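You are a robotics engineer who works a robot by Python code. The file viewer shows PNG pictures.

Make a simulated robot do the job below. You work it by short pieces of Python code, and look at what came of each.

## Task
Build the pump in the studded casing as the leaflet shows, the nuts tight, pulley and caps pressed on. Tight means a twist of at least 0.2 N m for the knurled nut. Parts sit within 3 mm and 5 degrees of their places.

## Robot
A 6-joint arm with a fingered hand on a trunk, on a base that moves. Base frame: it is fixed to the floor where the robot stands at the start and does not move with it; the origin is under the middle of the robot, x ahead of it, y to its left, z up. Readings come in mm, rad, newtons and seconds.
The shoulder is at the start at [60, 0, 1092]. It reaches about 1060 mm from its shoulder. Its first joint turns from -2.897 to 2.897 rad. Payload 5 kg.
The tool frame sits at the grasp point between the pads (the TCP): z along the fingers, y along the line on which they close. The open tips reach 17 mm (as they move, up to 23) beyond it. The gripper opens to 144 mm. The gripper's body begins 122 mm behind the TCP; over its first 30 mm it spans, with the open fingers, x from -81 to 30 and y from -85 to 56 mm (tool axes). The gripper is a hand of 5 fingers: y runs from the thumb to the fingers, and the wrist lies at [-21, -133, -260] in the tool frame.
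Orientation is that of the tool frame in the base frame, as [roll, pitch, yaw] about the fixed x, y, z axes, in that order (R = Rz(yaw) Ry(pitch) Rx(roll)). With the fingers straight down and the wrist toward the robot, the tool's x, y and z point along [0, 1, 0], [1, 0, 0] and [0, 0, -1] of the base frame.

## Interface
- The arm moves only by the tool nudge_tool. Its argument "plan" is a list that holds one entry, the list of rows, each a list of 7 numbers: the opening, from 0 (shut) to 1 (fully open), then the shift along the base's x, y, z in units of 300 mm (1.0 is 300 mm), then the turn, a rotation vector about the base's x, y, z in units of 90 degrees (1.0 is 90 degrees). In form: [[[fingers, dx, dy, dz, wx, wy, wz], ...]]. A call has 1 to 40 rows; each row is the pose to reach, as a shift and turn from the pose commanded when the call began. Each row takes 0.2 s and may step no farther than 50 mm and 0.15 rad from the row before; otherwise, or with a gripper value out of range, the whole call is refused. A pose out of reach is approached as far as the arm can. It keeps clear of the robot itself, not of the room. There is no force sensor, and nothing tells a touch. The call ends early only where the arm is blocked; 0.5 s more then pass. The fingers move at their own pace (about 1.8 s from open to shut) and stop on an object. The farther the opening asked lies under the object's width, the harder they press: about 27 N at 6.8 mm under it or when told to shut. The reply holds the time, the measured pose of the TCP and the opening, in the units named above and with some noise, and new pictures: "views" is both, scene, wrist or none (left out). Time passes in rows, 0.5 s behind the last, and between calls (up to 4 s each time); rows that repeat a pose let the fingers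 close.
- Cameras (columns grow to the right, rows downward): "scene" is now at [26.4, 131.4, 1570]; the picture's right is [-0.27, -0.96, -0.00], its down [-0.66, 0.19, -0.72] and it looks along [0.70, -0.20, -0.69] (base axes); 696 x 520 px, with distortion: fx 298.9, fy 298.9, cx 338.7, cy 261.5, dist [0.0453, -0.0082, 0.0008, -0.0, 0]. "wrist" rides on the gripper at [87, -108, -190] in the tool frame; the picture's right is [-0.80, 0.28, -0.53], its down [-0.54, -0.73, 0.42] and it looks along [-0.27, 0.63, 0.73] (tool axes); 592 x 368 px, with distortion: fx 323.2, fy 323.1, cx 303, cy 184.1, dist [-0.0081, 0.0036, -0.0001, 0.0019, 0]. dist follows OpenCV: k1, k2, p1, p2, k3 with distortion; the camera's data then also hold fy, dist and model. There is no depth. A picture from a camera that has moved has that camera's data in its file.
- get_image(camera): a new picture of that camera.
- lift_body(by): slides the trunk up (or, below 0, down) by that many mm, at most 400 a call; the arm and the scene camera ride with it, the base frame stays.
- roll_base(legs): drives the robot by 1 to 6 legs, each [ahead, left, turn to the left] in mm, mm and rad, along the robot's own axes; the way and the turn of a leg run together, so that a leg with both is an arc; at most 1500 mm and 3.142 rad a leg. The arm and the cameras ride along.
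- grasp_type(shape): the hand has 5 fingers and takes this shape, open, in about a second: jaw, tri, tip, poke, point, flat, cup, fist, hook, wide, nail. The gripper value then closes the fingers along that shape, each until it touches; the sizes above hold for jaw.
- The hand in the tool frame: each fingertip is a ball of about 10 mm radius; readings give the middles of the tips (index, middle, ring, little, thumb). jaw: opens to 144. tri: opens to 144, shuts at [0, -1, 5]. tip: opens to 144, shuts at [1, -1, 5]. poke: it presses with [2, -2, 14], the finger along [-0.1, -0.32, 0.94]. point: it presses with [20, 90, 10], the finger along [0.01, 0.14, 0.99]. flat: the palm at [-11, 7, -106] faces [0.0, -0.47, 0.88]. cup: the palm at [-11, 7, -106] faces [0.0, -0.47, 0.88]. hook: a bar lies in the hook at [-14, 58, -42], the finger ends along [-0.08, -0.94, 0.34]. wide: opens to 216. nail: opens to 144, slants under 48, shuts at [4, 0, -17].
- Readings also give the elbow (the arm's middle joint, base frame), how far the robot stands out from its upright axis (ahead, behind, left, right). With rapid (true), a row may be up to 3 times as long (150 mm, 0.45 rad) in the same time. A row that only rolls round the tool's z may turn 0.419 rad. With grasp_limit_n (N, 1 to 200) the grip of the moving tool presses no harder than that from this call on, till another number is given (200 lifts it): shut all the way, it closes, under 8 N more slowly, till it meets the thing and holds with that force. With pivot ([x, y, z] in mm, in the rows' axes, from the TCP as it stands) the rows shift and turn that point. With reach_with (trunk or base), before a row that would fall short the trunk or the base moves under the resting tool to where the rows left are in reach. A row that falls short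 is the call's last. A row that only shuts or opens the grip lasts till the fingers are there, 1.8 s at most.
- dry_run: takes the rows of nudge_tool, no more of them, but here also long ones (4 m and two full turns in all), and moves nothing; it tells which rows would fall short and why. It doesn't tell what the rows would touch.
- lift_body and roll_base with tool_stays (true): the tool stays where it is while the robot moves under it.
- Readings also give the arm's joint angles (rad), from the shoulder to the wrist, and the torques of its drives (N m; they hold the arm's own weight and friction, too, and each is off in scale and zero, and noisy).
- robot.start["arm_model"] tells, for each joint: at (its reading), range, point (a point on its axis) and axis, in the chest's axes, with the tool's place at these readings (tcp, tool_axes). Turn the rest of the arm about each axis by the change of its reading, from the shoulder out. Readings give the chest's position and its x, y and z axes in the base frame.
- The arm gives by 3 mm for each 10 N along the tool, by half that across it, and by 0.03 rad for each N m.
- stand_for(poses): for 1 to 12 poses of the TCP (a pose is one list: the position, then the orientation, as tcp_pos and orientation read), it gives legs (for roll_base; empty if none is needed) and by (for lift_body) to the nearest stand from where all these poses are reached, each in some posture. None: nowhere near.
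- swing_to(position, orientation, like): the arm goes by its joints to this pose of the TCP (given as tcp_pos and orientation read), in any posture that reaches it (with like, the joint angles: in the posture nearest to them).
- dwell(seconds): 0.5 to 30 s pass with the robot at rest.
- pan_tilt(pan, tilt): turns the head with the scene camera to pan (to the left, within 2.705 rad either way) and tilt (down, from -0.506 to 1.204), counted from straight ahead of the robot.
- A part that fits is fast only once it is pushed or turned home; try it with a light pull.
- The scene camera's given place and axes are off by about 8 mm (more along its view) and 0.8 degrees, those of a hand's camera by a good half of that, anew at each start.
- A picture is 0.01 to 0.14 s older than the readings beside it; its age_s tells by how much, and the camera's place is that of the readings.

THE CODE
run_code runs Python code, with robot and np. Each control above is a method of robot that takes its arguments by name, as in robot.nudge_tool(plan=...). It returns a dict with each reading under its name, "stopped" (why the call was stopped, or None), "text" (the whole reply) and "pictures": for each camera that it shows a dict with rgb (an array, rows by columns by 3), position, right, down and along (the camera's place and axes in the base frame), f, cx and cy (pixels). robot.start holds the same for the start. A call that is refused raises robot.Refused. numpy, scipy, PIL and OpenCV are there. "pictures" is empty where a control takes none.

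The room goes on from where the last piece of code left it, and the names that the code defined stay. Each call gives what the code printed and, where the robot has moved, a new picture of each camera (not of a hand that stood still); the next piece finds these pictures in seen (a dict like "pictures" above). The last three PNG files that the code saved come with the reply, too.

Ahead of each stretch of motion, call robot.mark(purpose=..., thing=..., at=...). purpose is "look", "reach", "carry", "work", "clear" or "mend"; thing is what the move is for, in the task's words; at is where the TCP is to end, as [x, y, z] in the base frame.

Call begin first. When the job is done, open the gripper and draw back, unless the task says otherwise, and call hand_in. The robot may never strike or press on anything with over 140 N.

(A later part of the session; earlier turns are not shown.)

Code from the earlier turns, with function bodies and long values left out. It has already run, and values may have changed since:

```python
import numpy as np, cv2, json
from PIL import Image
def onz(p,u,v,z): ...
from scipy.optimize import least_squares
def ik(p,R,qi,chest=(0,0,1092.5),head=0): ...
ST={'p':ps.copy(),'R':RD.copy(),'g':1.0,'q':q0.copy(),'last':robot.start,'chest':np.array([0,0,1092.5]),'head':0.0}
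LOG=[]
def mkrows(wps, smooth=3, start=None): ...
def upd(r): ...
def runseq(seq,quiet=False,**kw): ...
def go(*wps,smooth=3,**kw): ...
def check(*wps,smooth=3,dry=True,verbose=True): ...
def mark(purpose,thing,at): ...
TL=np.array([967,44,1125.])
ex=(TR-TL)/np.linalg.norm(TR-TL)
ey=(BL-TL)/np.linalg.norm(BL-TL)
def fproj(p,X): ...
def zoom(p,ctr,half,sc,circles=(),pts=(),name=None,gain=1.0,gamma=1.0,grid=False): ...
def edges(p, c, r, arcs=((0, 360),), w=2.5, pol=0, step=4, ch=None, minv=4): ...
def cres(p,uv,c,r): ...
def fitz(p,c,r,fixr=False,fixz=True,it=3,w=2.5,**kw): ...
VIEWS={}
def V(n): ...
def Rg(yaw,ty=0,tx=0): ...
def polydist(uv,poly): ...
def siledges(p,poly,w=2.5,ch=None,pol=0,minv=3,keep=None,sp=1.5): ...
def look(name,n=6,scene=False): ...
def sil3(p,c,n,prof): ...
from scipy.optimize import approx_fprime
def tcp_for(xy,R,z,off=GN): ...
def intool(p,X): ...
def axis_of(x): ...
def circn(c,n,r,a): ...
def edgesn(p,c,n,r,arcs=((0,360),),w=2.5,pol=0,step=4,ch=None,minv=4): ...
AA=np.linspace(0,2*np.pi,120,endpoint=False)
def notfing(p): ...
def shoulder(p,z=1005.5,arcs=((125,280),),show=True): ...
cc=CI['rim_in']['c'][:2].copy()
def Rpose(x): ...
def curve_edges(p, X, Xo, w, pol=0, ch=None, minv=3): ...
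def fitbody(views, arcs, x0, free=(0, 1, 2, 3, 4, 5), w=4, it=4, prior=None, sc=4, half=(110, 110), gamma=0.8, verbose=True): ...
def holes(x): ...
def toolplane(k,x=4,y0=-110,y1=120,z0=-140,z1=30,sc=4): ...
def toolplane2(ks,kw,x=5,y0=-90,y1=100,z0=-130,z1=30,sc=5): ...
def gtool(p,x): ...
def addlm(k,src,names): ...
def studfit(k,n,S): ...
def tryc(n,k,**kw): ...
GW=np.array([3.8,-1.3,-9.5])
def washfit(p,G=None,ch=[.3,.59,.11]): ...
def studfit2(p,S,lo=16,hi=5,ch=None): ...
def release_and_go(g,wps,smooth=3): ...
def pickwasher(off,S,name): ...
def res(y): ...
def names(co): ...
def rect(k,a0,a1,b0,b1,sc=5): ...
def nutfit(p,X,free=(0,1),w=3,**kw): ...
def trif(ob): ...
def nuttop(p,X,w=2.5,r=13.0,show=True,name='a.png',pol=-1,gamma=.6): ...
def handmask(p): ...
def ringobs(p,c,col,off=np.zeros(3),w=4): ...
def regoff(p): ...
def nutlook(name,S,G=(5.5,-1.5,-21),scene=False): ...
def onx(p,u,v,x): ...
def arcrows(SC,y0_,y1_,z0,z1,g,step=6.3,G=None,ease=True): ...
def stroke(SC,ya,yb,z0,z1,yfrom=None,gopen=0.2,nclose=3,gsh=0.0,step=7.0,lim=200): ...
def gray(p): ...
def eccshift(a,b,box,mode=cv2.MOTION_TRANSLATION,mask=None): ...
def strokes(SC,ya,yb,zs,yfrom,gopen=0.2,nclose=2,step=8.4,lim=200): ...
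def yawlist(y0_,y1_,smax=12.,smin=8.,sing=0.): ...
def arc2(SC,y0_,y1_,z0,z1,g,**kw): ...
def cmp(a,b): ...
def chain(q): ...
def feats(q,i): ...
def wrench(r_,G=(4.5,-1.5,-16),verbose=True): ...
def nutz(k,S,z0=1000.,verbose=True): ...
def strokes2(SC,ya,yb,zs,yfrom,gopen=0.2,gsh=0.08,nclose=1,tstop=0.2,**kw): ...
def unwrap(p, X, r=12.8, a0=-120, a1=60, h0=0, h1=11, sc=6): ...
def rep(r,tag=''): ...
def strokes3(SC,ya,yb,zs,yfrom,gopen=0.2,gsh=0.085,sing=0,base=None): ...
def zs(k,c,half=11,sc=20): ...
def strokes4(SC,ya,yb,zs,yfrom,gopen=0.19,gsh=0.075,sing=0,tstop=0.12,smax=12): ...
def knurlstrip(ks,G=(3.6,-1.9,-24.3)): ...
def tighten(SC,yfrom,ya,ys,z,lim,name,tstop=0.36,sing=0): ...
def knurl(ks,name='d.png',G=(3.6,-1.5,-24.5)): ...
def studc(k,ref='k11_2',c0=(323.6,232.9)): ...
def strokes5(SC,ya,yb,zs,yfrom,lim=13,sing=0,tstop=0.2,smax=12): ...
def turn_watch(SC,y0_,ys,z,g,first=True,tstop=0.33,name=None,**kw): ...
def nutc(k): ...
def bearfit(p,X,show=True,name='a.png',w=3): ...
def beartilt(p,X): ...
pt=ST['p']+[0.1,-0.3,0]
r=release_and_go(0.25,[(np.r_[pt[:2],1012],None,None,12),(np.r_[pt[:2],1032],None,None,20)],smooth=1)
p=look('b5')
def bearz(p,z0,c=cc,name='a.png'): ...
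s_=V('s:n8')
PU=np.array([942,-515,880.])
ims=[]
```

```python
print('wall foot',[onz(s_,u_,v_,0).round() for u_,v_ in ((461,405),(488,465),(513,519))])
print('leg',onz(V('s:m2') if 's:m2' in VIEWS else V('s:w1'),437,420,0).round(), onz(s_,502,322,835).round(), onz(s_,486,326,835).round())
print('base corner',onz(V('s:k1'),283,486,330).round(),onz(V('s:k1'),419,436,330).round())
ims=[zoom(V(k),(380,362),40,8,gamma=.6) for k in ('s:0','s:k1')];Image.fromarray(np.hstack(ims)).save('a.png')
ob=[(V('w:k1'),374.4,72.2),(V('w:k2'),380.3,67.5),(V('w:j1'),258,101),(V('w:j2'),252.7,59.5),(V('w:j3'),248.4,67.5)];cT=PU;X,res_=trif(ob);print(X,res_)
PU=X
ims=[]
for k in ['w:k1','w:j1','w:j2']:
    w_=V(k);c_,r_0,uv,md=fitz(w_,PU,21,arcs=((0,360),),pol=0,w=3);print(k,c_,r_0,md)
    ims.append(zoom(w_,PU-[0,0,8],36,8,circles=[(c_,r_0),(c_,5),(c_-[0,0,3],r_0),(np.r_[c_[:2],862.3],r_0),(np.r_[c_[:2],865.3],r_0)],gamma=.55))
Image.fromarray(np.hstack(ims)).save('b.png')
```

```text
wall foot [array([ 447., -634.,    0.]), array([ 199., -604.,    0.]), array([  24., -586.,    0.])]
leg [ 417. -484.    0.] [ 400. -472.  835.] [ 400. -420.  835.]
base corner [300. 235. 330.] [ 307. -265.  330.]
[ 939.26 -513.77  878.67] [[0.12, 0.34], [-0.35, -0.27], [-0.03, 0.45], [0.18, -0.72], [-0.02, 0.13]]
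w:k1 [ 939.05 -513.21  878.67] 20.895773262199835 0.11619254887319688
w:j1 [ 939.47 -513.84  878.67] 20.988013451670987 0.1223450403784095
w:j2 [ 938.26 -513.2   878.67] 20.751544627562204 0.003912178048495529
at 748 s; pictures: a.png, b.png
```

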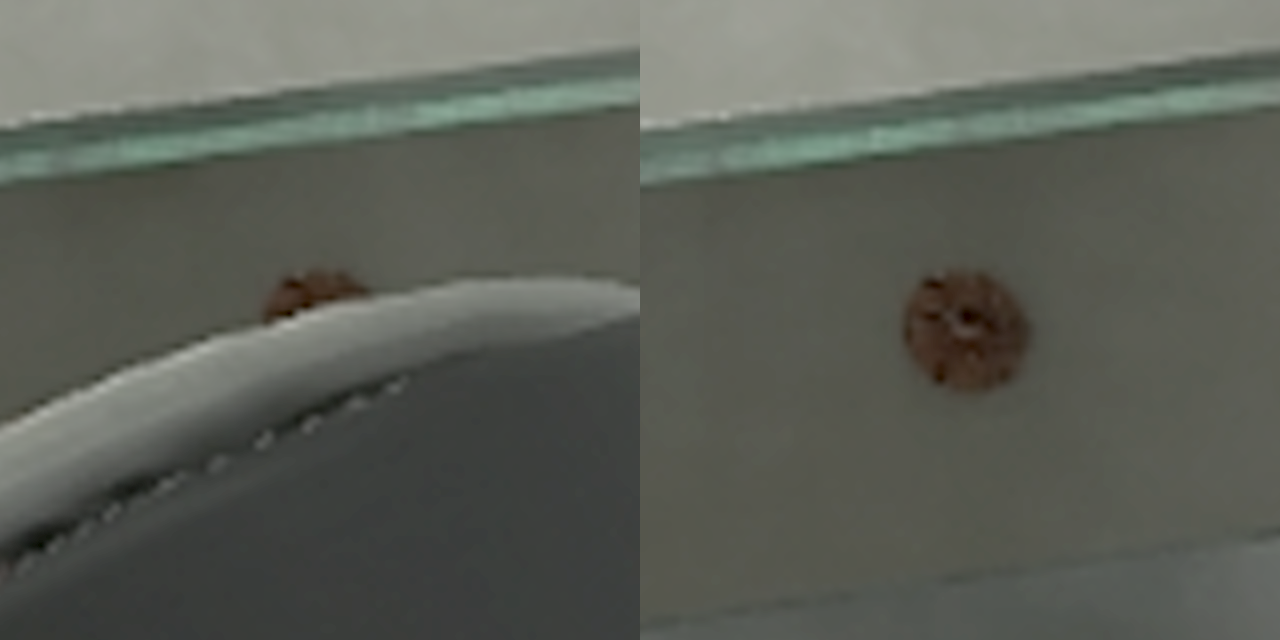

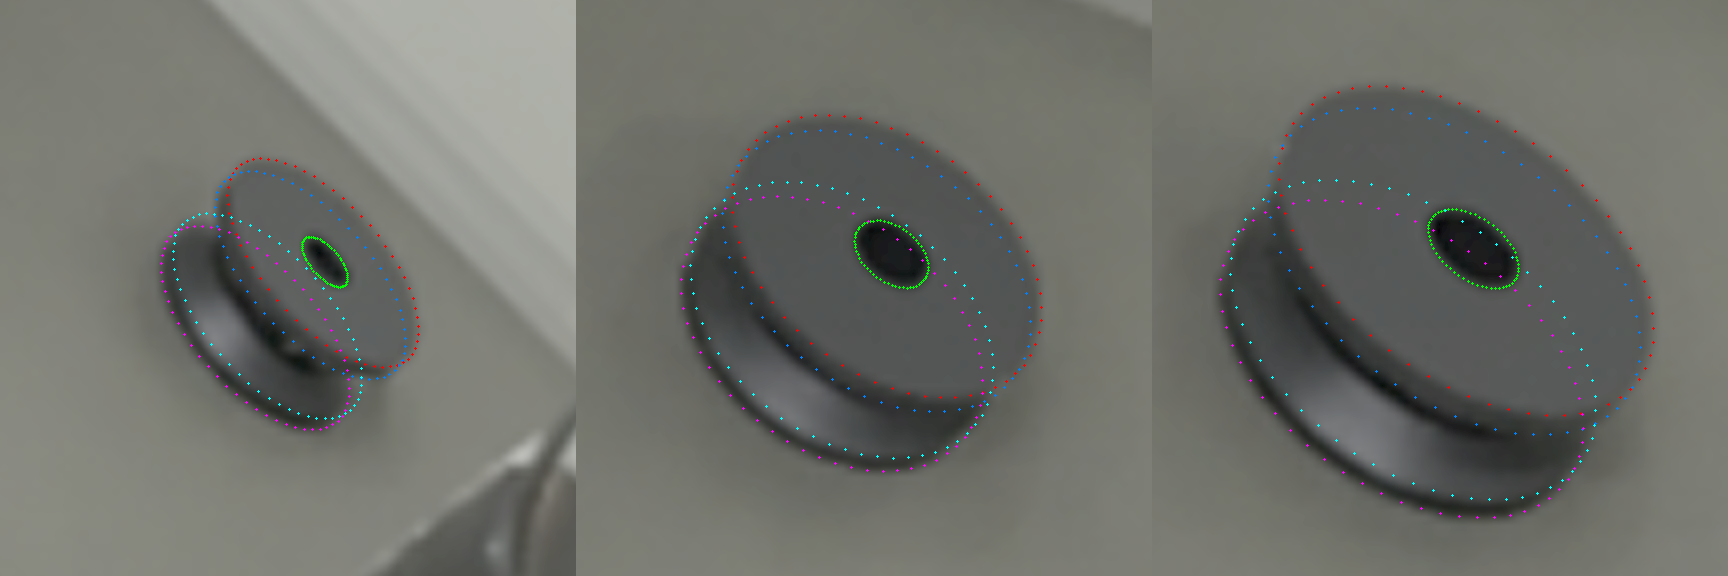

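```python
w_=V('w:k1');print('leaflet foot right',onz(w_,236,79,862.5).round(),'stand rear',onz(w_,301,7,862.5).round())
print('top right by plane',TL+430*ex,TL+430*ex+305*ey)
print('shelf edge',[onz(V('s:k1'),u_,v_,z_).round() for z_ in (150,250) for u_,v_ in ((320,403),(430,388))])
PU=np.array([939.2,-513.5,878.7]);RCAP=np.array([877.5,93,878.5]);BCAP=np.array([532.2,-89.6,878.8])
A_,B_=TL+432*ex,TL+432*ex+305*ey
for base in ((50,-170),(65,-200),(70,-215)):
    ch=np.array([*base,1092.]);print(base)
    for yw in (-10,0,10,20):
        R_=Rg(yw);tp=tcp_for(PU,R_,856,GW);q,e=ik(tp,R_,[.3,.9,0,.9,.3,.8,-1],ch);cam=tp+R_@np.array([90,-117,-190.])
        t=np.clip((cam-A_)@(B_-A_)/((B_-A_)@(B_-A_)),0,1);print('  pulley',yw,q.round(2),round(e,1),'cam-edge',np.linalg.norm(cam-A_-t*(B_-A_)).round())
    for nm,X,yws in (('shaft',np.r_[cc,1000],(0,30,60)),('red',RCAP-[0,0,22],(0,30,60)),('blue',BCAP-[0,0,22],(-70,-30,0,60,90))):
        for yw in yws:
            R_=Rg(yw);q,e=ik(tcp_for(X,R_,X[2],GW),R_,[-.3,.4,0,1.8,np.sign(yw-20)*.5,.9,-np.sign(yw-20)*1.2],ch);print('  ',nm,yw,q.round(2),round(e,1))
```

```text
leaflet foot right [ 786. -382.  862.] stand rear [ 975. -390.  862.]
top right by plane [ 947.02 -385.54 1125.  ] [ 789.42 -377.5   864.  ]
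shelf edge [array([588.,  49., 150.]), array([ 512., -465.,  150.]), array([549.,  54., 250.]), array([ 479., -423.,  250.])]
(50, -170)
  pulley -10 [ 0.46  1.43  0.    0.21 -0.05  1.02 -0.65] 6.3 cam-edge 56.0
  pulley 0 [ 0.49  1.43  0.    0.21  0.07  1.06 -0.9 ] 15.7 cam-edge 78.0
  pulley 10 [ 0.51  1.44  0.    0.21  0.16  1.12 -1.14] 27.5 cam-edge 100.0
  pulley 20 [ 0.52  1.44  0.    0.21  0.22  1.19 -1.36] 41.3 cam-edge 122.0
   shaft 0 [-0.42  0.16  0.    1.94 -0.69  0.58  0.69] 0.0
   shaft 30 [-0.28  0.18  0.    1.92  0.23  0.5  -0.65] 0.0
   shaft 60 [-0.17  0.3   0.    1.76  0.48  0.9  -1.56] 0.0
   red 0 [-0.36  0.9   0.    1.18 -0.61  0.57  0.56] 0.0
   red 30 [-0.26  0.93  0.    1.13  0.21  0.56 -0.67] 0.0
   red 60 [-0.19  1.12  0.    0.79  0.35  1.04 -1.46] 0.0
   blue -70 [-0.5   0.26  0.    2.25 -1.12  1.1   2.03] 0.0
   blue -30 [-0.4   0.08  0.    2.5  -1.47  0.6   1.94] 0.0
   blue 0 [-0.19  0.02  0.    2.57 -2.23  0.16  2.31] 0.5
   blue 60 [ 0.12  0.21  0.    2.32  0.92  0.77 -2.3 ] 0.0
   blue 90 [ 0.12  0.36  0.    2.1   0.51  1.12 -2.57] 0.0
(65, -200)
  pulley -10 [ 0.44  1.19  0.    0.64  0.04  0.8  -0.61] 0.0 cam-edge 56.0
  pulley 0 [ 0.46  1.3   0.    0.45  0.11  0.97 -0.89] 0.0 cam-edge 78.0
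  pulley 10 [ 0.48  1.43  0.    0.21  0.13  1.17 -1.12] 7.4 cam-edge 100.0
  pulley 20 [ 0.5   1.43  0.    0.21  0.19  1.24 -1.35] 21.1 cam-edge 122.0
   shaft 0 [-0.49  0.16  0.    1.94 -0.76  0.62  0.78] 0.0
   shaft 30 [-0.35  0.17  0.    1.94  0.15  0.48 -0.51] 0.0
   shaft 60 [-0.24  0.28  0.    1.79  0.49  0.85 -1.49] 0.0
   red 0 [-0.41  0.89  0.    1.2  -0.66  0.59  0.64] 0.0
   red 30 [-0.3   0.91  0.    1.16  0.17  0.53 -0.58] 0.0
   red 60 [-0.23  1.08  0.    0.86  0.37  0.98 -1.42] 0.0
   blue -70 [-0.59  0.27  0.    2.24 -1.09  1.15  2.06] 0.0
   blue -30 [-0.5   0.08  0.    2.5  -1.43  0.66  1.95] 0.0
   blue 0 [-0.3   0.01  0.    2.57 -1.88  0.21  2.02] 6.0
   blue 60 [ 0.05  0.17  0.    2.37  0.99  0.72 -2.28] 0.0
   blue 90 [ 0.05  0.32  0.    2.16  0.57  1.07 -2.54] 0.0
(70, -215)
  pulley -10 [ 0.42  1.13  0.    0.76  0.06  0.74 -0.59] 0.0 cam-edge 56.0
  pulley 0 [ 0.45  1.2   0.    0.63  0.16  0.88 -0.89] 0.0 cam-edge 78.0
  pulley 10 [ 0.47  1.37  0.    0.32  0.15  1.13 -1.12] 0.0 cam-edge 100.0
  pulley 20 [ 0.49  1.43  0.    0.21  0.18  1.26 -1.33] 12.7 cam-edge 122.0
   shaft 0 [-0.53  0.17  0.    1.93 -0.78  0.64  0.82] 0.0
   shaft 30 [-0.38  0.17  0.    1.93  0.1   0.47 -0.44] 0.0
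   shaft 60 [-0.27  0.28  0.    1.79  0.49  0.83 -1.46] 0.0
   red 0 [-0.43  0.89  0.    1.19 -0.68  0.6   0.67] 0.0
   red 30 [-0.33  0.91  0.    1.16  0.14  0.52 -0.54] 0.0
   red 60 [-0.25  1.07  0.    0.87  0.37  0.96 -1.4 ] 0.0
   blue -70 [-0.62  0.27  0.    2.22 -1.08  1.17  2.07] 0.0
   blue -30 [-0.55  0.08  0.    2.49 -1.41  0.69  1.96] 0.0
   blue 0 [-0.35  0.01  0.    2.57 -1.81  0.25  1.98] 5.9
   blue 60 [ 0.01  0.16  0.    2.39  1.03  0.69 -2.27] 0.0
   blue 90 [ 0.02  0.31  0.    2.17  0.6   1.05 -2.52] 0.0
at 748 s; pictures: none, as the robot has not moved
```

```python
old=[ (np.array(r_['robot x, y, heading']),np.array(r_['chest position'])) for r_ in LOG[-6:]];b0=np.mean([o_[0] for o_ in old],0);c0_=np.mean([o_[1] for o_ in old],0);print(b0,c0_)
mark('reach','pulley',[940,-517,856])
r=robot.roll_base(legs=[[80,-210,0.0]]);print(r['text']);upd(r);LOG.append(r)
```

```text
[-2.8  1.3 -0. ] [  -0.33    1.15 1091.82]
time: 749.4
tcp_pos: [748.8, -165.7, 1031.7]
orientation: [-3.141, 0.001, 0.783]
finger_gap: 36.8
shape: nail
fingertips: [[3.1, 28.1, -15.3], [-12.8, -4.9, -67.2], [-36.5, -10.2, -80.1], [-51.1, -11.7, -88.1], [3.2, -29.9, -17.5]]
joint angles: [-0.243, 0.241, 0.0, 1.754, -0.998, 1.068, 1.122]
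joint torques: [0.19, -21.38, 0.28, -13.75, -2.21, -1.29, 0.07]
elbow: [259.2, -180.5, 1426.4]
trunk travel left (down, up): [-501.0, 89.0]
robot x, y, heading: [80.7, -208.3, -0.002]
stands out: [738.0, 319.0, 319.0, 319.0]
chest position: [81.2, -208.1, 1091.3]
chest axes: [[1.0, 0.0002, -0.0009], [-0.0002, 1.0, -0.001], [0.0009, 0.001, 1.0]]
head pan, tilt: [-0.274, 0.761]
at 749 s; pictures: scene, wrist
```

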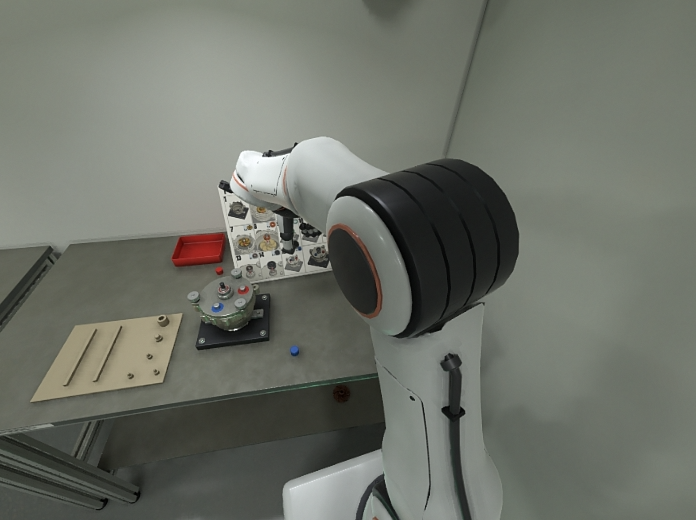

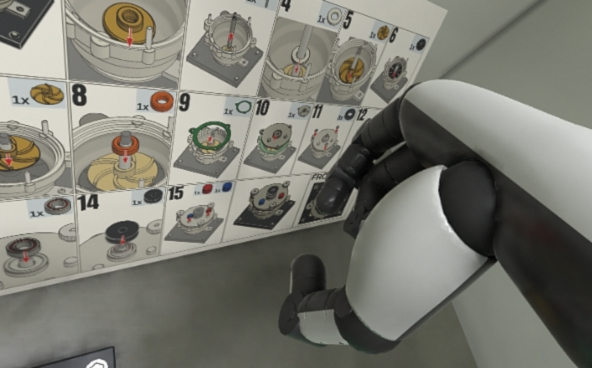

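```python
ST['p']=ST['p']+np.array([81.0,-209.3,0]);print(ST['p'],ST['head'])
RN=Rg(0);ph=tcp_for(PU,RN,888,np.array([3.6,-1.2,0]));print(ph)
wps=[([765,-400,1025],Rg(-12),0.33,44),([815,-505,990],RN,0.37,42),([915,-516,925],RN,0.37,40),(ph,RN,0.37,22)]
Q=check(*wps)
def leafclear(seq):
    # smallest distance of hand points to the leaflet sheet
    P_=np.array([[90,-117,-190],[60,-117,-200],[4,90,-100],[4,75,-40],[-70,80,-100],[34,0,-130],[4,-80,-80],[4,30,-10],[-21,-133,-260]],float);best=1e9;nrm=np.cross(ex,ey)
    for p_,R_,g_ in seq:
        X=p_+P_@R_.T-TL;a=np.clip(X@ex,0,432);b=np.clip(X@ey,0,305);d=np.linalg.norm(X-a[:,None]*ex-b[:,None]*ey,axis=1)
        if d.min()<best: best=d.min();arg=(p_.round(),P_[d.argmin()])
    return round(best),arg
print(leafclear(mkrows(wps)))
```

```text
[ 749.39 -166.24 1032.  ] 0.011459155749827723
[ 940.4 -517.7  888. ]
rows 17 maxerr 0.0 qend [ 0.46  1.12  0.    0.69  0.16  0.9  -0.9 ] min|q6| 0.56 maxdq [0.1  0.12 0.   0.15 0.25 0.14 0.36]
every row is in reach
fingertips at the last pose, as now bent (base frame): [[968.0, -515.0, 904.0], [934.0, -531.0, 955.0], [929.0, -554.0, 967.0], [927.0, -569.0, 976.0], [910.0, -515.0, 906.0]]
(61, (array([ 770., -399., 1022.]), array([  4.,  75., -40.])))
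at 749 s; pictures: scene, wrist
```

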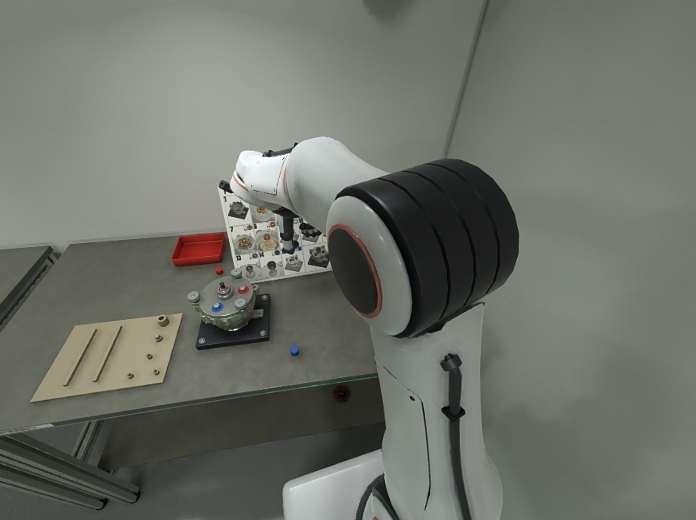

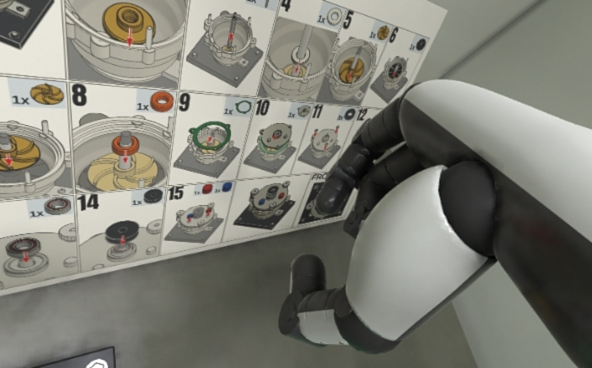

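```python
print(sorted({(r_['finger_gap'],r_['fingertips'][0][2],r_['fingertips'][4][2]) for r_ in LOG if r_.get('shape')=='nail' and r_['finger_gap']>39}))
wps=[([765,-400,1025],Rg(-12),0.33,44),([815,-505,990],RN,0.33,42),([915,-516,925],RN,0.33,40),(ph+[0,0,4],RN,0.33,22)]
r=go(*wps,grasp_limit_n=200);print(r['fingertips'])
p=look('p1',scene=True)
def pulfit(p,X,show=True,name='a.png',w=4,r=20.8):
    X=np.array(X,float)
    for i in range(4):
        E=edges(p,X,4.9,w=w if i==0 else 1.5,pol=1,ch=[.3,.59,.11],minv=2,step=8);E=E[notfing(p)(E)]
        if len(E)<8:break
        s_=least_squares(lambda y:cres(p,E,np.r_[y[:2],X[2]],y[2]),[*X[:2],4.9],loss='cauchy',f_scale=.25);X=np.r_[s_.x[:2],X[2]]
    print('pulley',X,'tool',intool(p,X),len(E),'r',s_.x[2].round(2),round(np.median(abs(s_.fun)),2))
    if show: zoom(p,X,50,9,circles=[(X,r),(X-[0,0,16.3],r),(X,4.9)],gamma=.5,name=name)
    return X
X=pulfit(p,PU)
```

```text
[(39.5, -15.9, -16.6), (40.4, -16.2, -18.2), (41.1, -16.2, -17.8), (44.2, -15.2, -17.0), (44.6, -16.4, -18.1), (45.0, -16.0, -18.1), (129.1, 4.3, 2.9), (139.7, 3.5, 4.0)]
t 753.6 stop None tcp [ 940.6 -516.9  891.9] err [ 0.2  0.8 -0.1] rerr [-0.   -0.03 -0.1 ] gap 45.3 q [ 0.46  1.1   0.    0.72  0.16  0.89 -0.9 ] tq [  0.18 -36.33   0.21 -14.96   1.    -1.78   0.01]
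[[1.1, 34.1, -15.7], [-12.8, -4.9, -67.2], [-36.5, -10.2, -80.1], [-51.1, -11.7, -88.1], [2.4, -35.5, -17.9]]
p1 given-cmd [-0.13 -0.77  0.72] meas-cmd [ 0.2  0.8 -0.1] tips [[1.1, 34.1, -15.7], [2.4, -35.5, -17.9]]
pulley [ 940.06 -513.12  878.7 ] tool [ 4.45 -0.41 13.47] 45 r 5.1 0.03
at 754 s; pictures: scene, wrist, a.png
```

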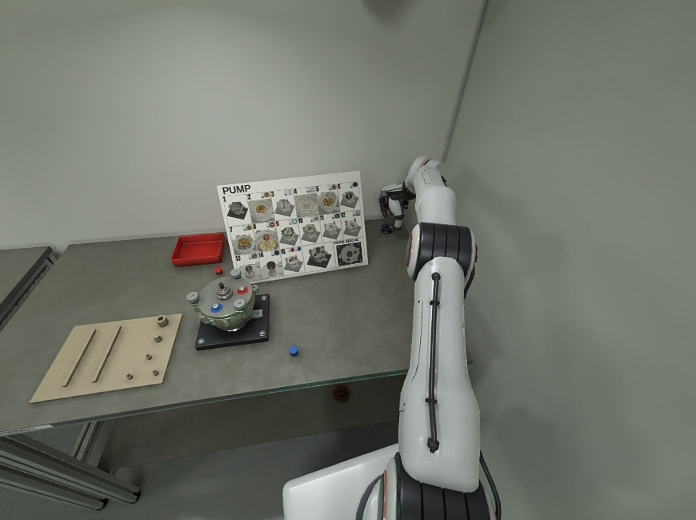

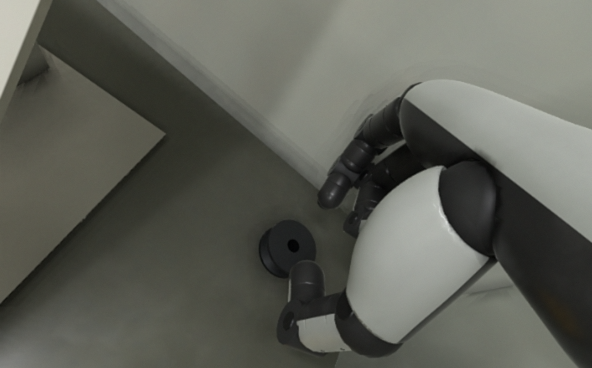

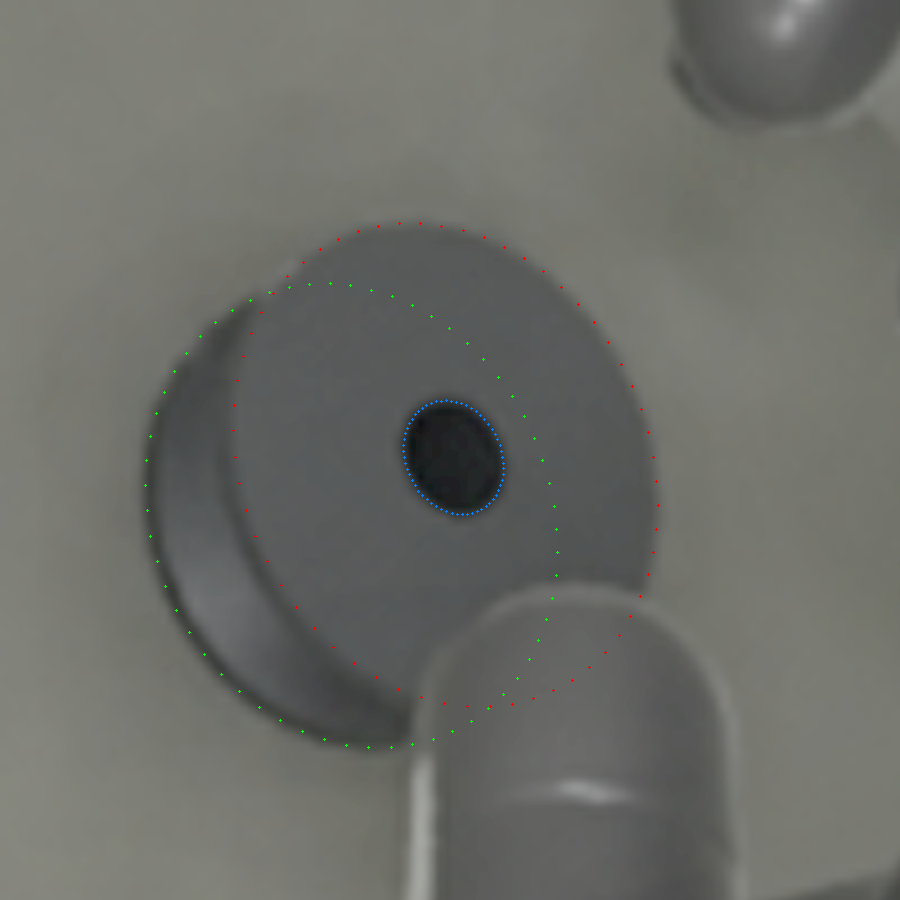

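```python
pg=np.r_[ph[:2]+RN[:2,:2]@np.array([1.5,0.7]),856.5]
r=go((pg+[0,0,24],None,None,12),(pg+[0,0,5],None,None,10),(pg,None,0.33,3),smooth=1);rep(r)
p=look('p2');X=pulfit(p,PU+[1,.3,0],show=False)
if r['tcp_pos'][2]<858.5:
    r=runseq([(pg,ST['R'],0.0)]*5,grasp_limit_n=14); print(r['fingertips'])
    mark('carry','pulley',[cc[0],cc[1],1003])
    r=go((pg+[0,0,6],None,None,3),(pg+[0,0,22],None,None,8),smooth=1); print(r['fingertips'])
    p=look('p3');X=pulfit(p,p['tp']+p['tR']@np.array([3,-1.3,-22.7]))
```

```text
t 754.9 stop None tcp [ 939.7 -516.9  856.6] err [-1.4 -0.7  0.1] rerr [ 0.06 -0.03 -0.1 ] gap 45.3 q [ 0.46  1.14  0.    0.74  0.2   0.83 -0.91] tq [  0.47 -36.52   0.17 -15.04   1.21  -1.92  -0.03]
 F [-0.1 -0.8 -2.2] Tz -0.06 corr -0.06 tq7 -0.03 gap 45.3 dx -1.3 [[1.1, 34.1, -15.7], [2.4, -35.5, -17.9]]
p2 given-cmd [-0.51 -0.43  0.54] meas-cmd [-1.4 -0.7  0.1] tips [[1.1, 34.1, -15.7], [2.4, -35.5, -17.9]]
pulley [ 939.65 -513.69  878.7 ] tool [  2.98  -0.65 -21.99] 45 r 5.16 0.05
t 756.7 stop None tcp [ 939.8 -517.   856.9] err [-1.3 -0.8  0.4] rerr [-0.   -0.03 -0.1 ] gap 36.2 q [ 0.46  1.14  0.    0.74  0.2   0.83 -0.91] tq [  0.21 -36.15   0.38 -15.03   1.1   -1.73   0.01]
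[[3.5, 28.5, -16.3], [-12.0, -3.6, -83.2], [-35.3, -7.9, -92.0], [-51.4, -7.3, -99.9], [2.8, -28.3, -18.1]]
t 758.0 stop None tcp [ 941.1 -516.3  877.7] err [-0.  -0.1 -0.8] rerr [-0.   -0.03 -0.1 ] gap 36.2 q [ 0.46  1.11  0.    0.73  0.17  0.86 -0.9 ] tq [  0.24 -35.91   0.14 -14.98   1.05  -1.79   0.06]
[[3.5, 28.5, -16.3], [-12.3, -2.1, -83.5], [-36.3, -5.5, -93.4], [-51.4, -7.3, -99.9], [2.8, -28.3, -18.1]]
p3 given-cmd [0.51 0.25 0.8 ] meas-cmd [-0.  -0.1 -0.8] tips [[3.5, 28.5, -16.3], [2.8, -28.3, -18.1]]
pulley [ 941.79 -512.28  901.08] tool [  3.89   0.55 -22.7 ] 45 r 5.12 0.06
at 758 s; pictures: scene, wrist, a.png
```

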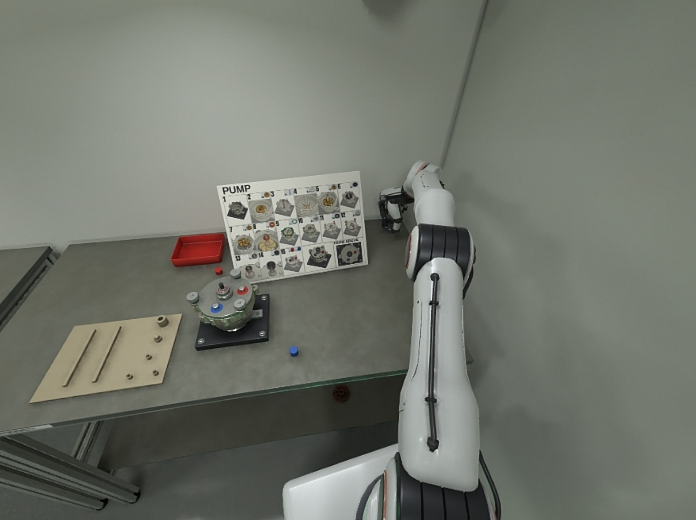

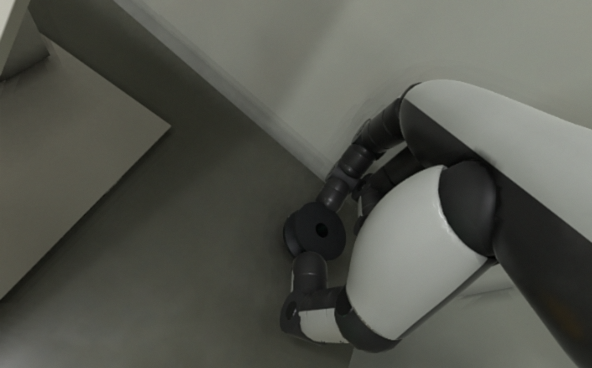

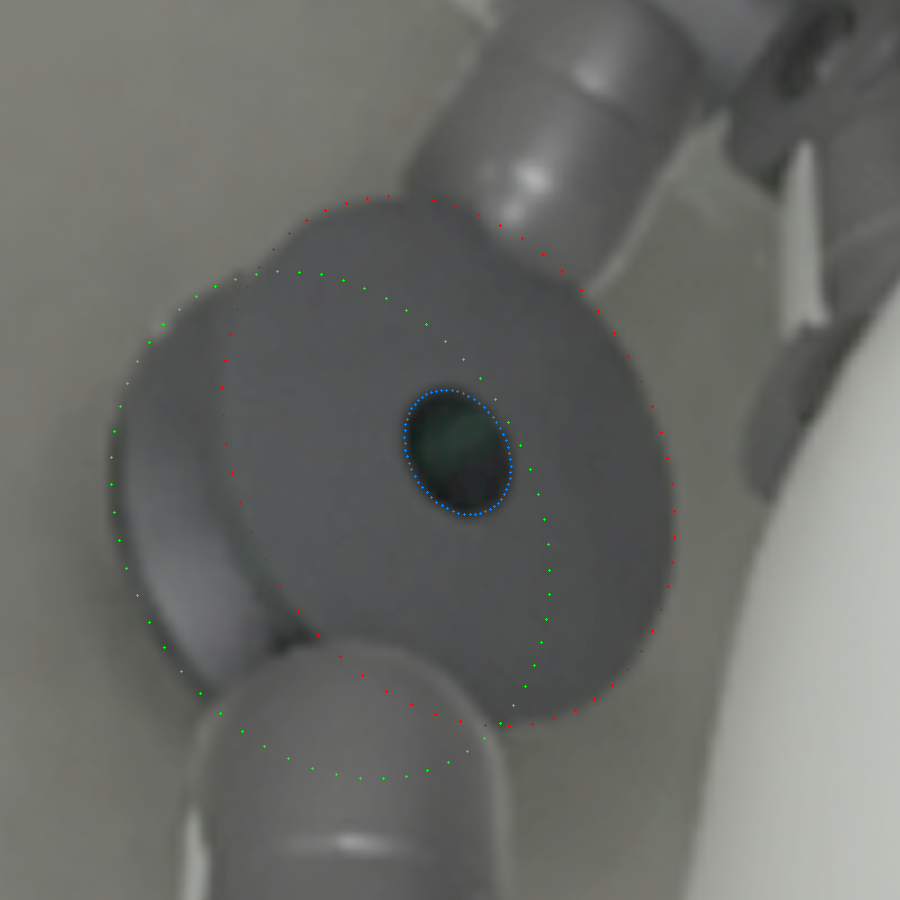

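```python
RC=Rg(62);GU=np.array([3.7,0.3,-22.3]);pF=tcp_for(cc+[.3,.2],RC,1038,GU);print(pF)
p0=ST['p'].copy()
wps=[(p0+[-8,0,22],None,None,18),([895,-516,940],None,None,34),([800,-495,1000],None,None,42),([735,-340,1042],Rg(15),None,44),([pF[0]+3,pF[1]-25,1052],RC,None,42),(pF,RC,None,14)]
Q=check(*wps);lc=leafclear(mkrows(wps));print(lc)
if lc[0]>45:
    r=go(*wps);print(r['fingertips'])
    p=look('p4',scene=True);X=pulfit(p,p['tp']+p['tR']@GU);o=regoff(p);print('off',o)
    c3=np.r_[cc+[.45,.2],0]+o
    zoom(p,c3+[0,0,1012],34,13,circles=[(c3+[0,0,1000.3],14),(c3+[0,0,1005.5],6),(c3+[0,0,1021],5)],gamma=.6,name='b.png')
```

```text
[ 673.26   45.92 1038.  ]
rows 25 maxerr 0.0 qend [-0.26  0.21  0.    1.78  0.42  0.93 -1.46] min|q6| 0.78 maxdq [0.07 0.12 0.   0.14 0.03 0.02 0.05]
every row is in reach
fingertips at the last pose, as now bent (base frame): [[683.0, 72.0, 1054.0], [682.0, 38.0, 1121.0], [701.0, 24.0, 1131.0], [714.0, 14.0, 1138.0], [657.0, 23.0, 1056.0]]
(60, (array([ 768., -418., 1021.]), array([  4.,  75., -40.])))
t 764.0 stop None tcp [ 672.2   45.8 1038.2] err [-1.06 -0.12  0.2 ] rerr [-0.05  0.22 -0.05] gap 36.1 q [-0.26  0.21  0.    1.78  0.42  0.94 -1.46] tq [  0.35 -21.98   0.14 -13.92   1.94  -0.47   0.  ]
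[[3.5, 28.5, -16.3], [-12.3, -2.1, -83.5], [-36.3, -5.5, -93.4], [-51.4, -7.3, -99.9], [2.8, -28.3, -18.1]]
p4 given-cmd [-0.29 -0.23  1.34] meas-cmd [-1.06 -0.12  0.2 ] tips [[3.5, 28.5, -16.3], [2.8, -28.3, -18.1]]
pulley [ 670.09   48.48 1060.81] tool [  3.61   1.11 -22.3 ] 45 r 5.06 0.07
off [0.36 0.09 0.  ]
at 764 s; pictures: scene, wrist, a.png, b.png
```

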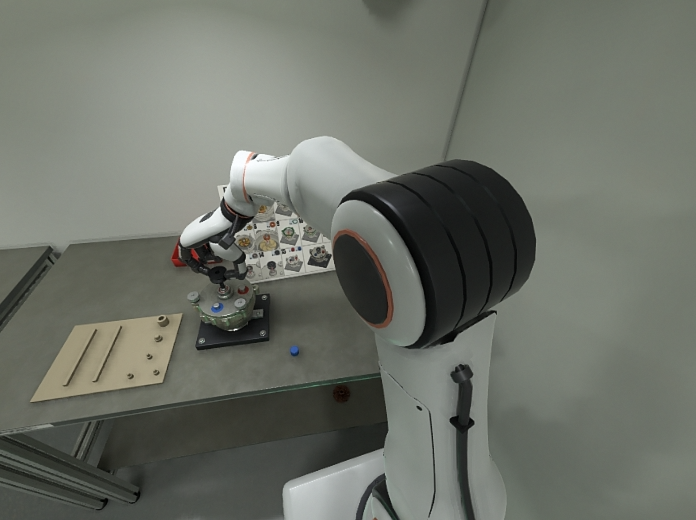

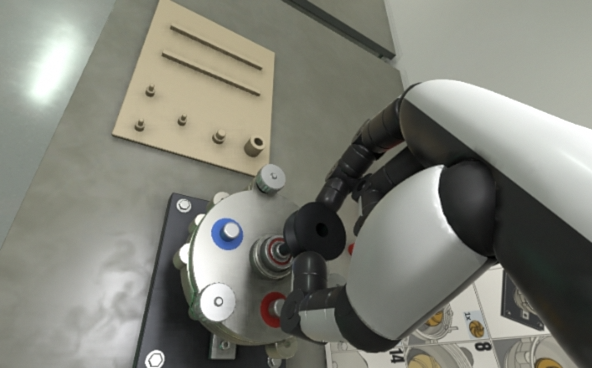

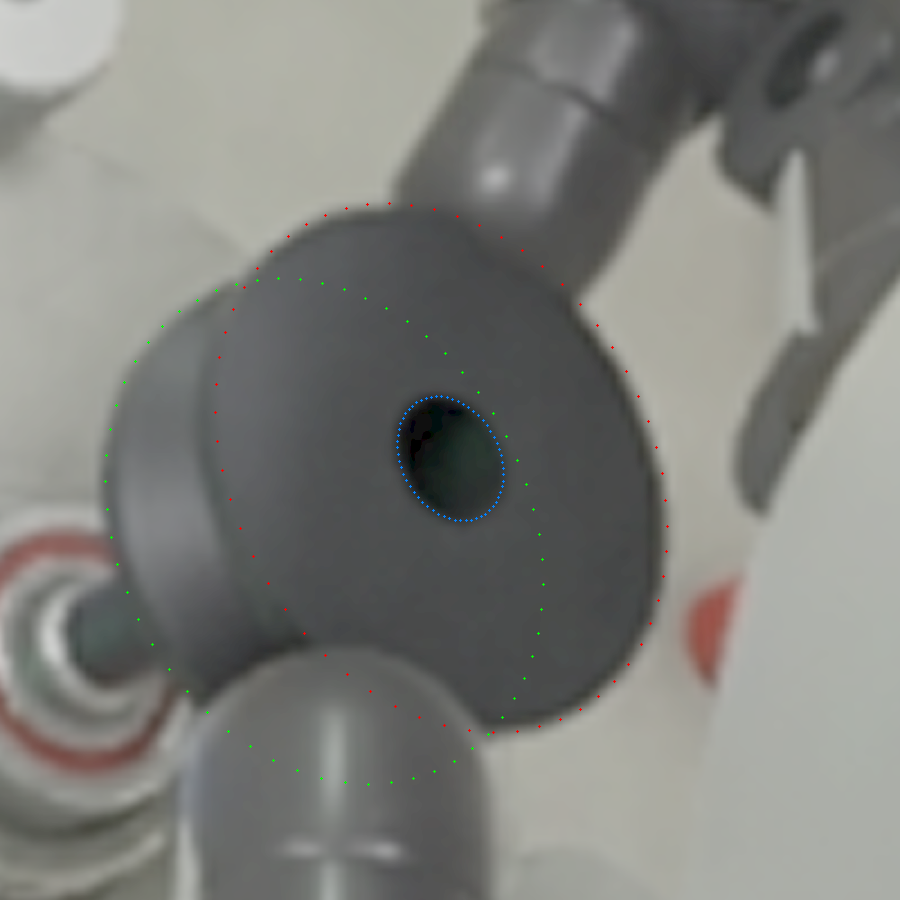

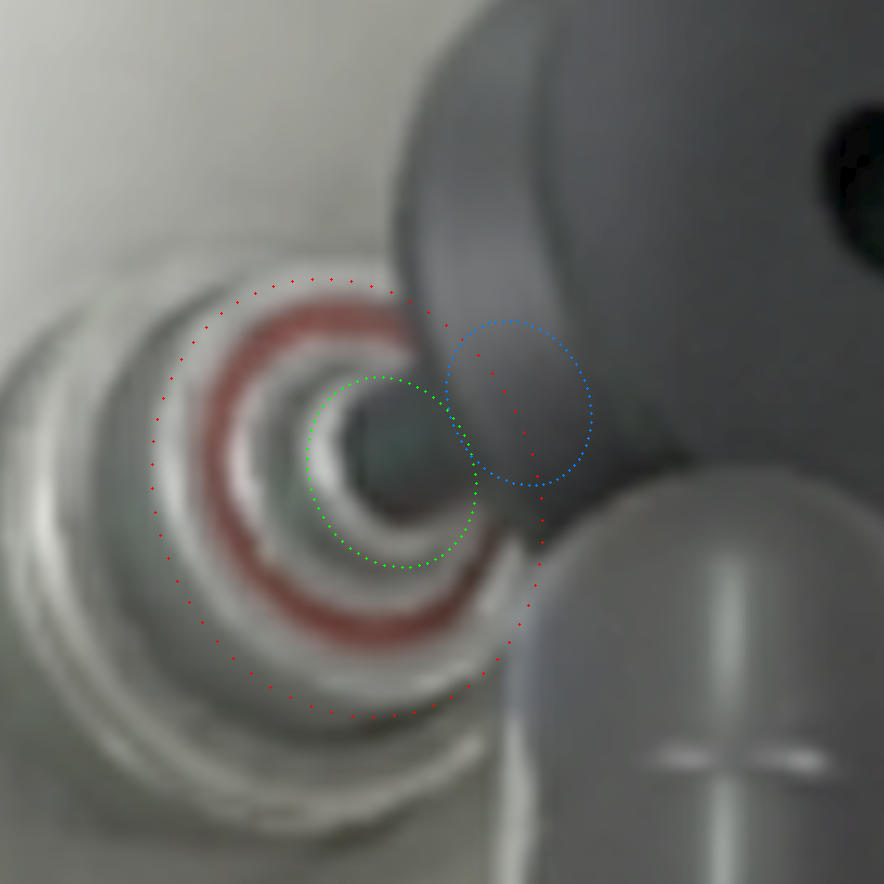

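```python
def pulpose(p,x0,name='a.png',ymid=None):
    x=np.array(x0,float);gr=[.3,.59,.11];ymid=(p['tips'][0,1]+p['tips'][4,1])/2 if ymid is None else ymid
    for i in range(3):
        n_=axis_of(x);w=2.5 if i==0 else 1.5
        Eh=edgesn(p,x[:3],n_,5.05,w=w,pol=1,ch=gr,minv=2,step=8)
        S=sil3(p,x[:3],n_,[(20.6,0),(20.6,-16.2)]);Es=siledges(p,S,w=w,ch=gr,pol=1,minv=5,keep=lambda E:notfing(p)(E)&(np.linalg.norm(E-fproj(p,p['tp']+p['tR']@p['tips'][0]),axis=1)>22))
        def fn(y):
            n_=axis_of(y);t_=intool(p,y[:3]-5*n_)
            return np.r_[polydist(Eh,fproj(p,circn(y[:3],n_,y[6],AA))),polydist(Es,sil3(p,y[:3],n_,[(y[5],0),(y[5],-16.2)])),(intool(p,y[:3])[2]+22.3)/1.0,(t_[1]-ymid)/1.0,(y[5]-20.6)/.3]
        y0_=np.r_[x,20.6,5.05];s=least_squares(fn,y0_,loss='cauchy',f_scale=.3,jac=lambda y:approx_fprime(y,fn,1e-3));x=s.x[:5]
    n_=axis_of(x);print('pulley',s.x.round(2),'tool',intool(p,x[:3]),'axis in tool',(p['tR'].T@n_).round(3),'bottom',x[:3]-16.2*n_,len(Es),round(np.median(abs(s.fun)),2))
    zoom(p,x[:3],50,9,pts=list(Es[::2])+list(sil3(p,x[:3],n_,[(s.x[5],0),(s.x[5],-16.2)])[::6]),gamma=.6,name=name);return x
for k in ('p2','p3'):
    w_=V('w:'+k);pulpose(w_,np.r_[pulfit(w_,w_['tp']+w_['tR']@GU,show=False),0,0])
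x=pulpose(p,np.r_[X,0,0])
Xb=bearfit(p,np.r_[cc+[.8,.3],1000.3],show=False)
for k in ('b5',):
    w_=V('w:'+k);o_=regoff(w_);c_,r_0,uv,md=fitz(w_,np.r_[cc+[.45,.2],1021]+o_,4.6,pol=1,ch=[1,0,0],w=2.5,minv=1.5);print(k,c_-o_,r_0,len(uv),md)
for k in ('k6','t5','n13','k4','w9','k7','k12_2','n30_4'):
    w_=V('w:'+k);o_=regoff(w_);c_,r_0,uv,md=fitz(w_,np.r_[cc+[.45,.2],1021]+o_,3.9,pol=-1,ch=[.3,.59,.11],w=2.5,minv=1.5);print(k,(c_-o_).round(2),round(r_0,2),len(uv),round(md,2))
```

```text
pulley [ 939.43 -513.53  879.01] tool [  3.15  -0.87 -22.3 ] 45 r 5.15 0.04
pulley [ 935.03 -510.25  885.34    0.23   -0.12   20.1     4.96] tool [  6.43  -5.26 -28.63] axis in tool [-0.    0.01 -1.  ] bottom [ 934.97 -510.21  869.14] 76 0.07
pulley [ 942.08 -512.49  900.68] tool [  3.68   0.85 -22.3 ] 45 r 5.13 0.05
pulley [ 936.49 -508.39  908.58    0.33    0.2    19.88    4.89] tool [  7.78  -4.74 -30.2 ] axis in tool [ 0.    0.01 -1.  ] bottom [ 936.4  -508.44  892.38] 68 0.06
pulley [ 663.55   45.31 1069.13    0.3     1.09   19.8     4.84] tool [  7.91  -4.77 -30.61] axis in tool [ 0.01  0.02 -1.  ] bottom [ 663.46   45.   1052.93] 69 0.07
bearing [ 671.05   49.82 1000.3 ] tool [ 3.25  2.82 38.2 ] 75 80 0.13
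b5 [ 670.05   49.81 1021.  ] 4.933634051609176 74 0.23328067322163643
k6 [ 670.04   49.22 1021.  ] 3.67 90 0.12
t5 [ 669.84   48.93 1021.  ] 3.63 90 0.12
n13 [ 670.06   49.25 1021.  ] 3.65 90 0.13
k4 [ 669.95   48.7  1021.  ] 3.52 90 0.12
w9 [ 669.92   49.11 1021.  ] 3.69 90 0.12
k7 [ 669.85   49.54 1021.  ] 3.67 90 0.11
k12_2 [ 670.21   49.7  1021.  ] 3.68 90 0.12
n30_4 [ 669.78   49.36 1021.  ] 3.69 90 0.12
at 764 s; pictures: a.png
```

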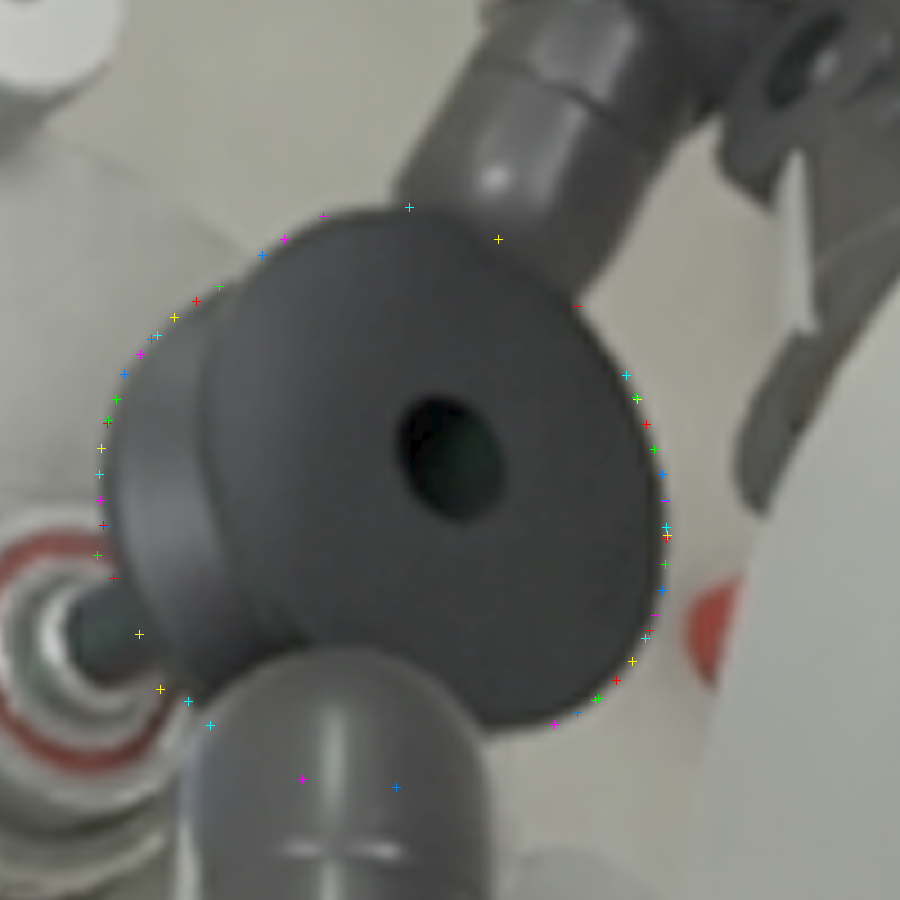

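```python
SH=np.array([670.05,49.4,1021.])
pt=ST['p']+[0.5,1.3,0]
r=go((np.r_[pt[:2],1022],None,None,8),(np.r_[pt[:2],1018.3],None,None,4),smooth=1);rep(r)
p=look('p5');X=pulfit(p,p['tp']+p['tR']@np.array([3.7,0.9,-22.5]));o=regoff(p);print('off',o,'pulley-shaft',X-o-SH)
```

```text
t 765.0 stop None tcp [ 673.8   46.8 1018.2] err [ 0.04 -0.42 -0.1 ] rerr [-0.05  0.22 -0.05] gap 36.1 q [-0.26  0.23  0.    1.8   0.46  0.9  -1.49] tq [  0.11 -22.14   0.22 -13.7    1.91  -0.37   0.  ]
 F [-0.3  0.8 -0.1] Tz -0.01 corr -0.02 tq7 0.0 gap 36.1 dx 0.7 [[3.5, 28.5, -16.3], [2.8, -28.3, -18.1]]
p5 given-cmd [-0.56 -0.39  0.11] meas-cmd [ 0.04 -0.42 -0.1 ] tips [[3.5, 28.5, -16.3], [2.8, -28.3, -18.1]]
pulley [ 670.86   49.48 1040.8 ] tool [  3.68   0.94 -22.5 ] 45 r 5.08 0.05
off [ 0.08 -0.48  0.  ] pulley-shaft [ 0.73  0.56 19.8 ]
at 765 s; pictures: scene, wrist, a.png
```

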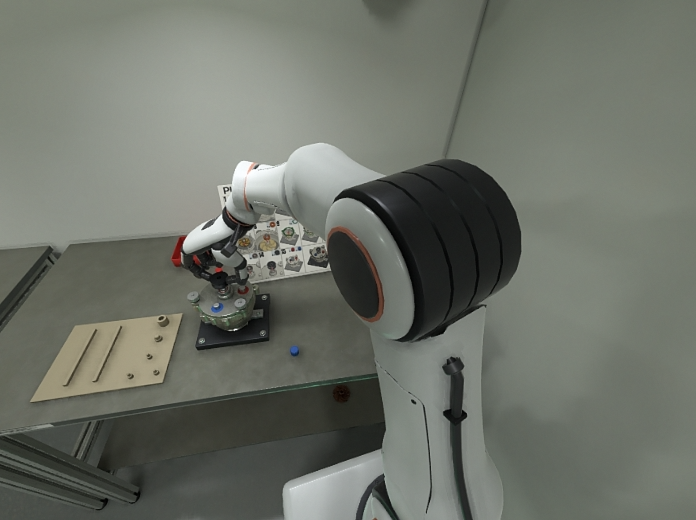

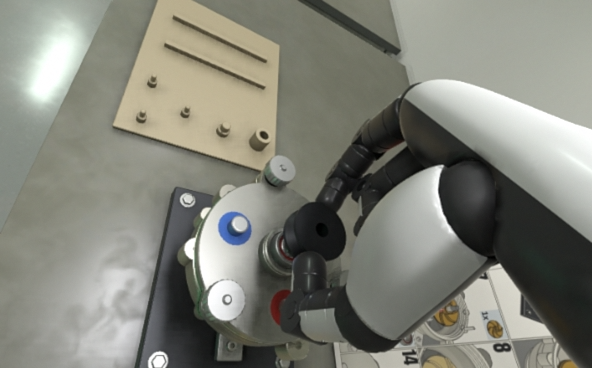

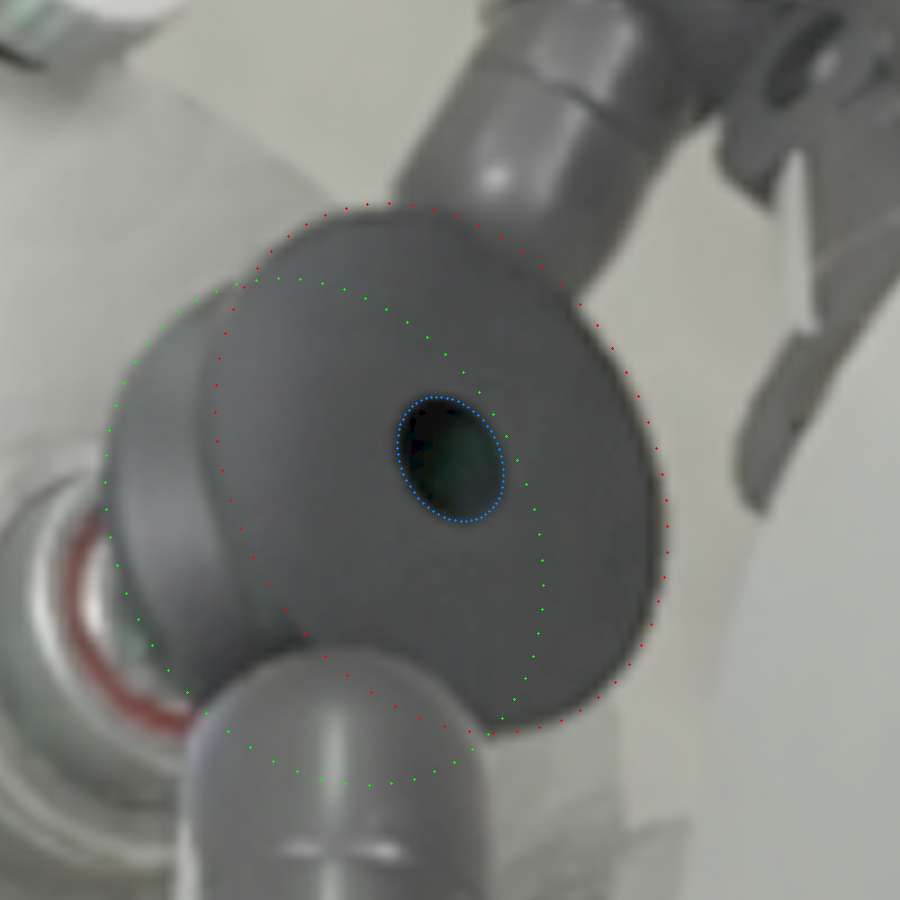

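```python
pt=ST['p']+[-0.4,-0.2,0]
r=go((np.r_[pt[:2],1016.3],None,None,2),(np.r_[pt[:2],1011],None,None,1.35),smooth=1);rep(r)
if r['tcp_pos'][2]-ST['p'][2]<1.2 and wrench(r,verbose=False)[2]<2.5:
    r=go((np.r_[pt[:2],1004],None,None,2),smooth=1);rep(r)
p=look('p6');X=pulfit(p,p['tp']+p['tR']@np.array([3.7,0.9,-22.5]));o=regoff(p);print('off',o,'pulley-shaft',X-o-SH)
```

```text
t 766.6 stop None tcp [ 671.8   46.3 1010. ] err [-1.56 -0.72 -1.  ] rerr [-0.05  0.22 -0.05] gap 36.1 q [-0.26  0.24  0.    1.81  0.47  0.88 -1.5 ] tq [  0.32 -22.03   0.28 -13.44   1.86  -0.35  -0.06]
 F [-0.5  0.6  0. ] Tz -0.06 corr -0.07 tq7 -0.06 gap 36.1 dx 0.7 [[3.5, 28.5, -16.3], [2.8, -28.3, -18.1]]
t 767.9 stop None tcp [ 673.3   47.3 1002.8] err [-0.06  0.28 -1.2 ] rerr [-0.05  0.22 -0.05] gap 36.1 q [-0.26  0.25  0.    1.82  0.49  0.86 -1.51] tq [  0.07 -22.77   0.25 -13.44   1.59  -0.2    0.05]
 F [ 0.3 -0.4 -0.5] Tz 0.03 corr 0.03 tq7 0.05 gap 36.1 dx 0.7 [[3.5, 28.5, -16.3], [2.8, -28.3, -18.1]]
p6 given-cmd [-0.08  0.67 -0.43] meas-cmd [-0.06  0.28 -1.2 ] tips [[3.5, 28.5, -16.3], [2.8, -28.3, -18.1]]
pulley [ 670.56   49.87 1025.84] tool [  3.68   0.9  -22.5 ] 45 r 5.09 0.04
off [ 0.28 -0.06  0.  ] pulley-shaft [0.23 0.54 4.84]
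at 768 s; pictures: scene, wrist, a.png
```

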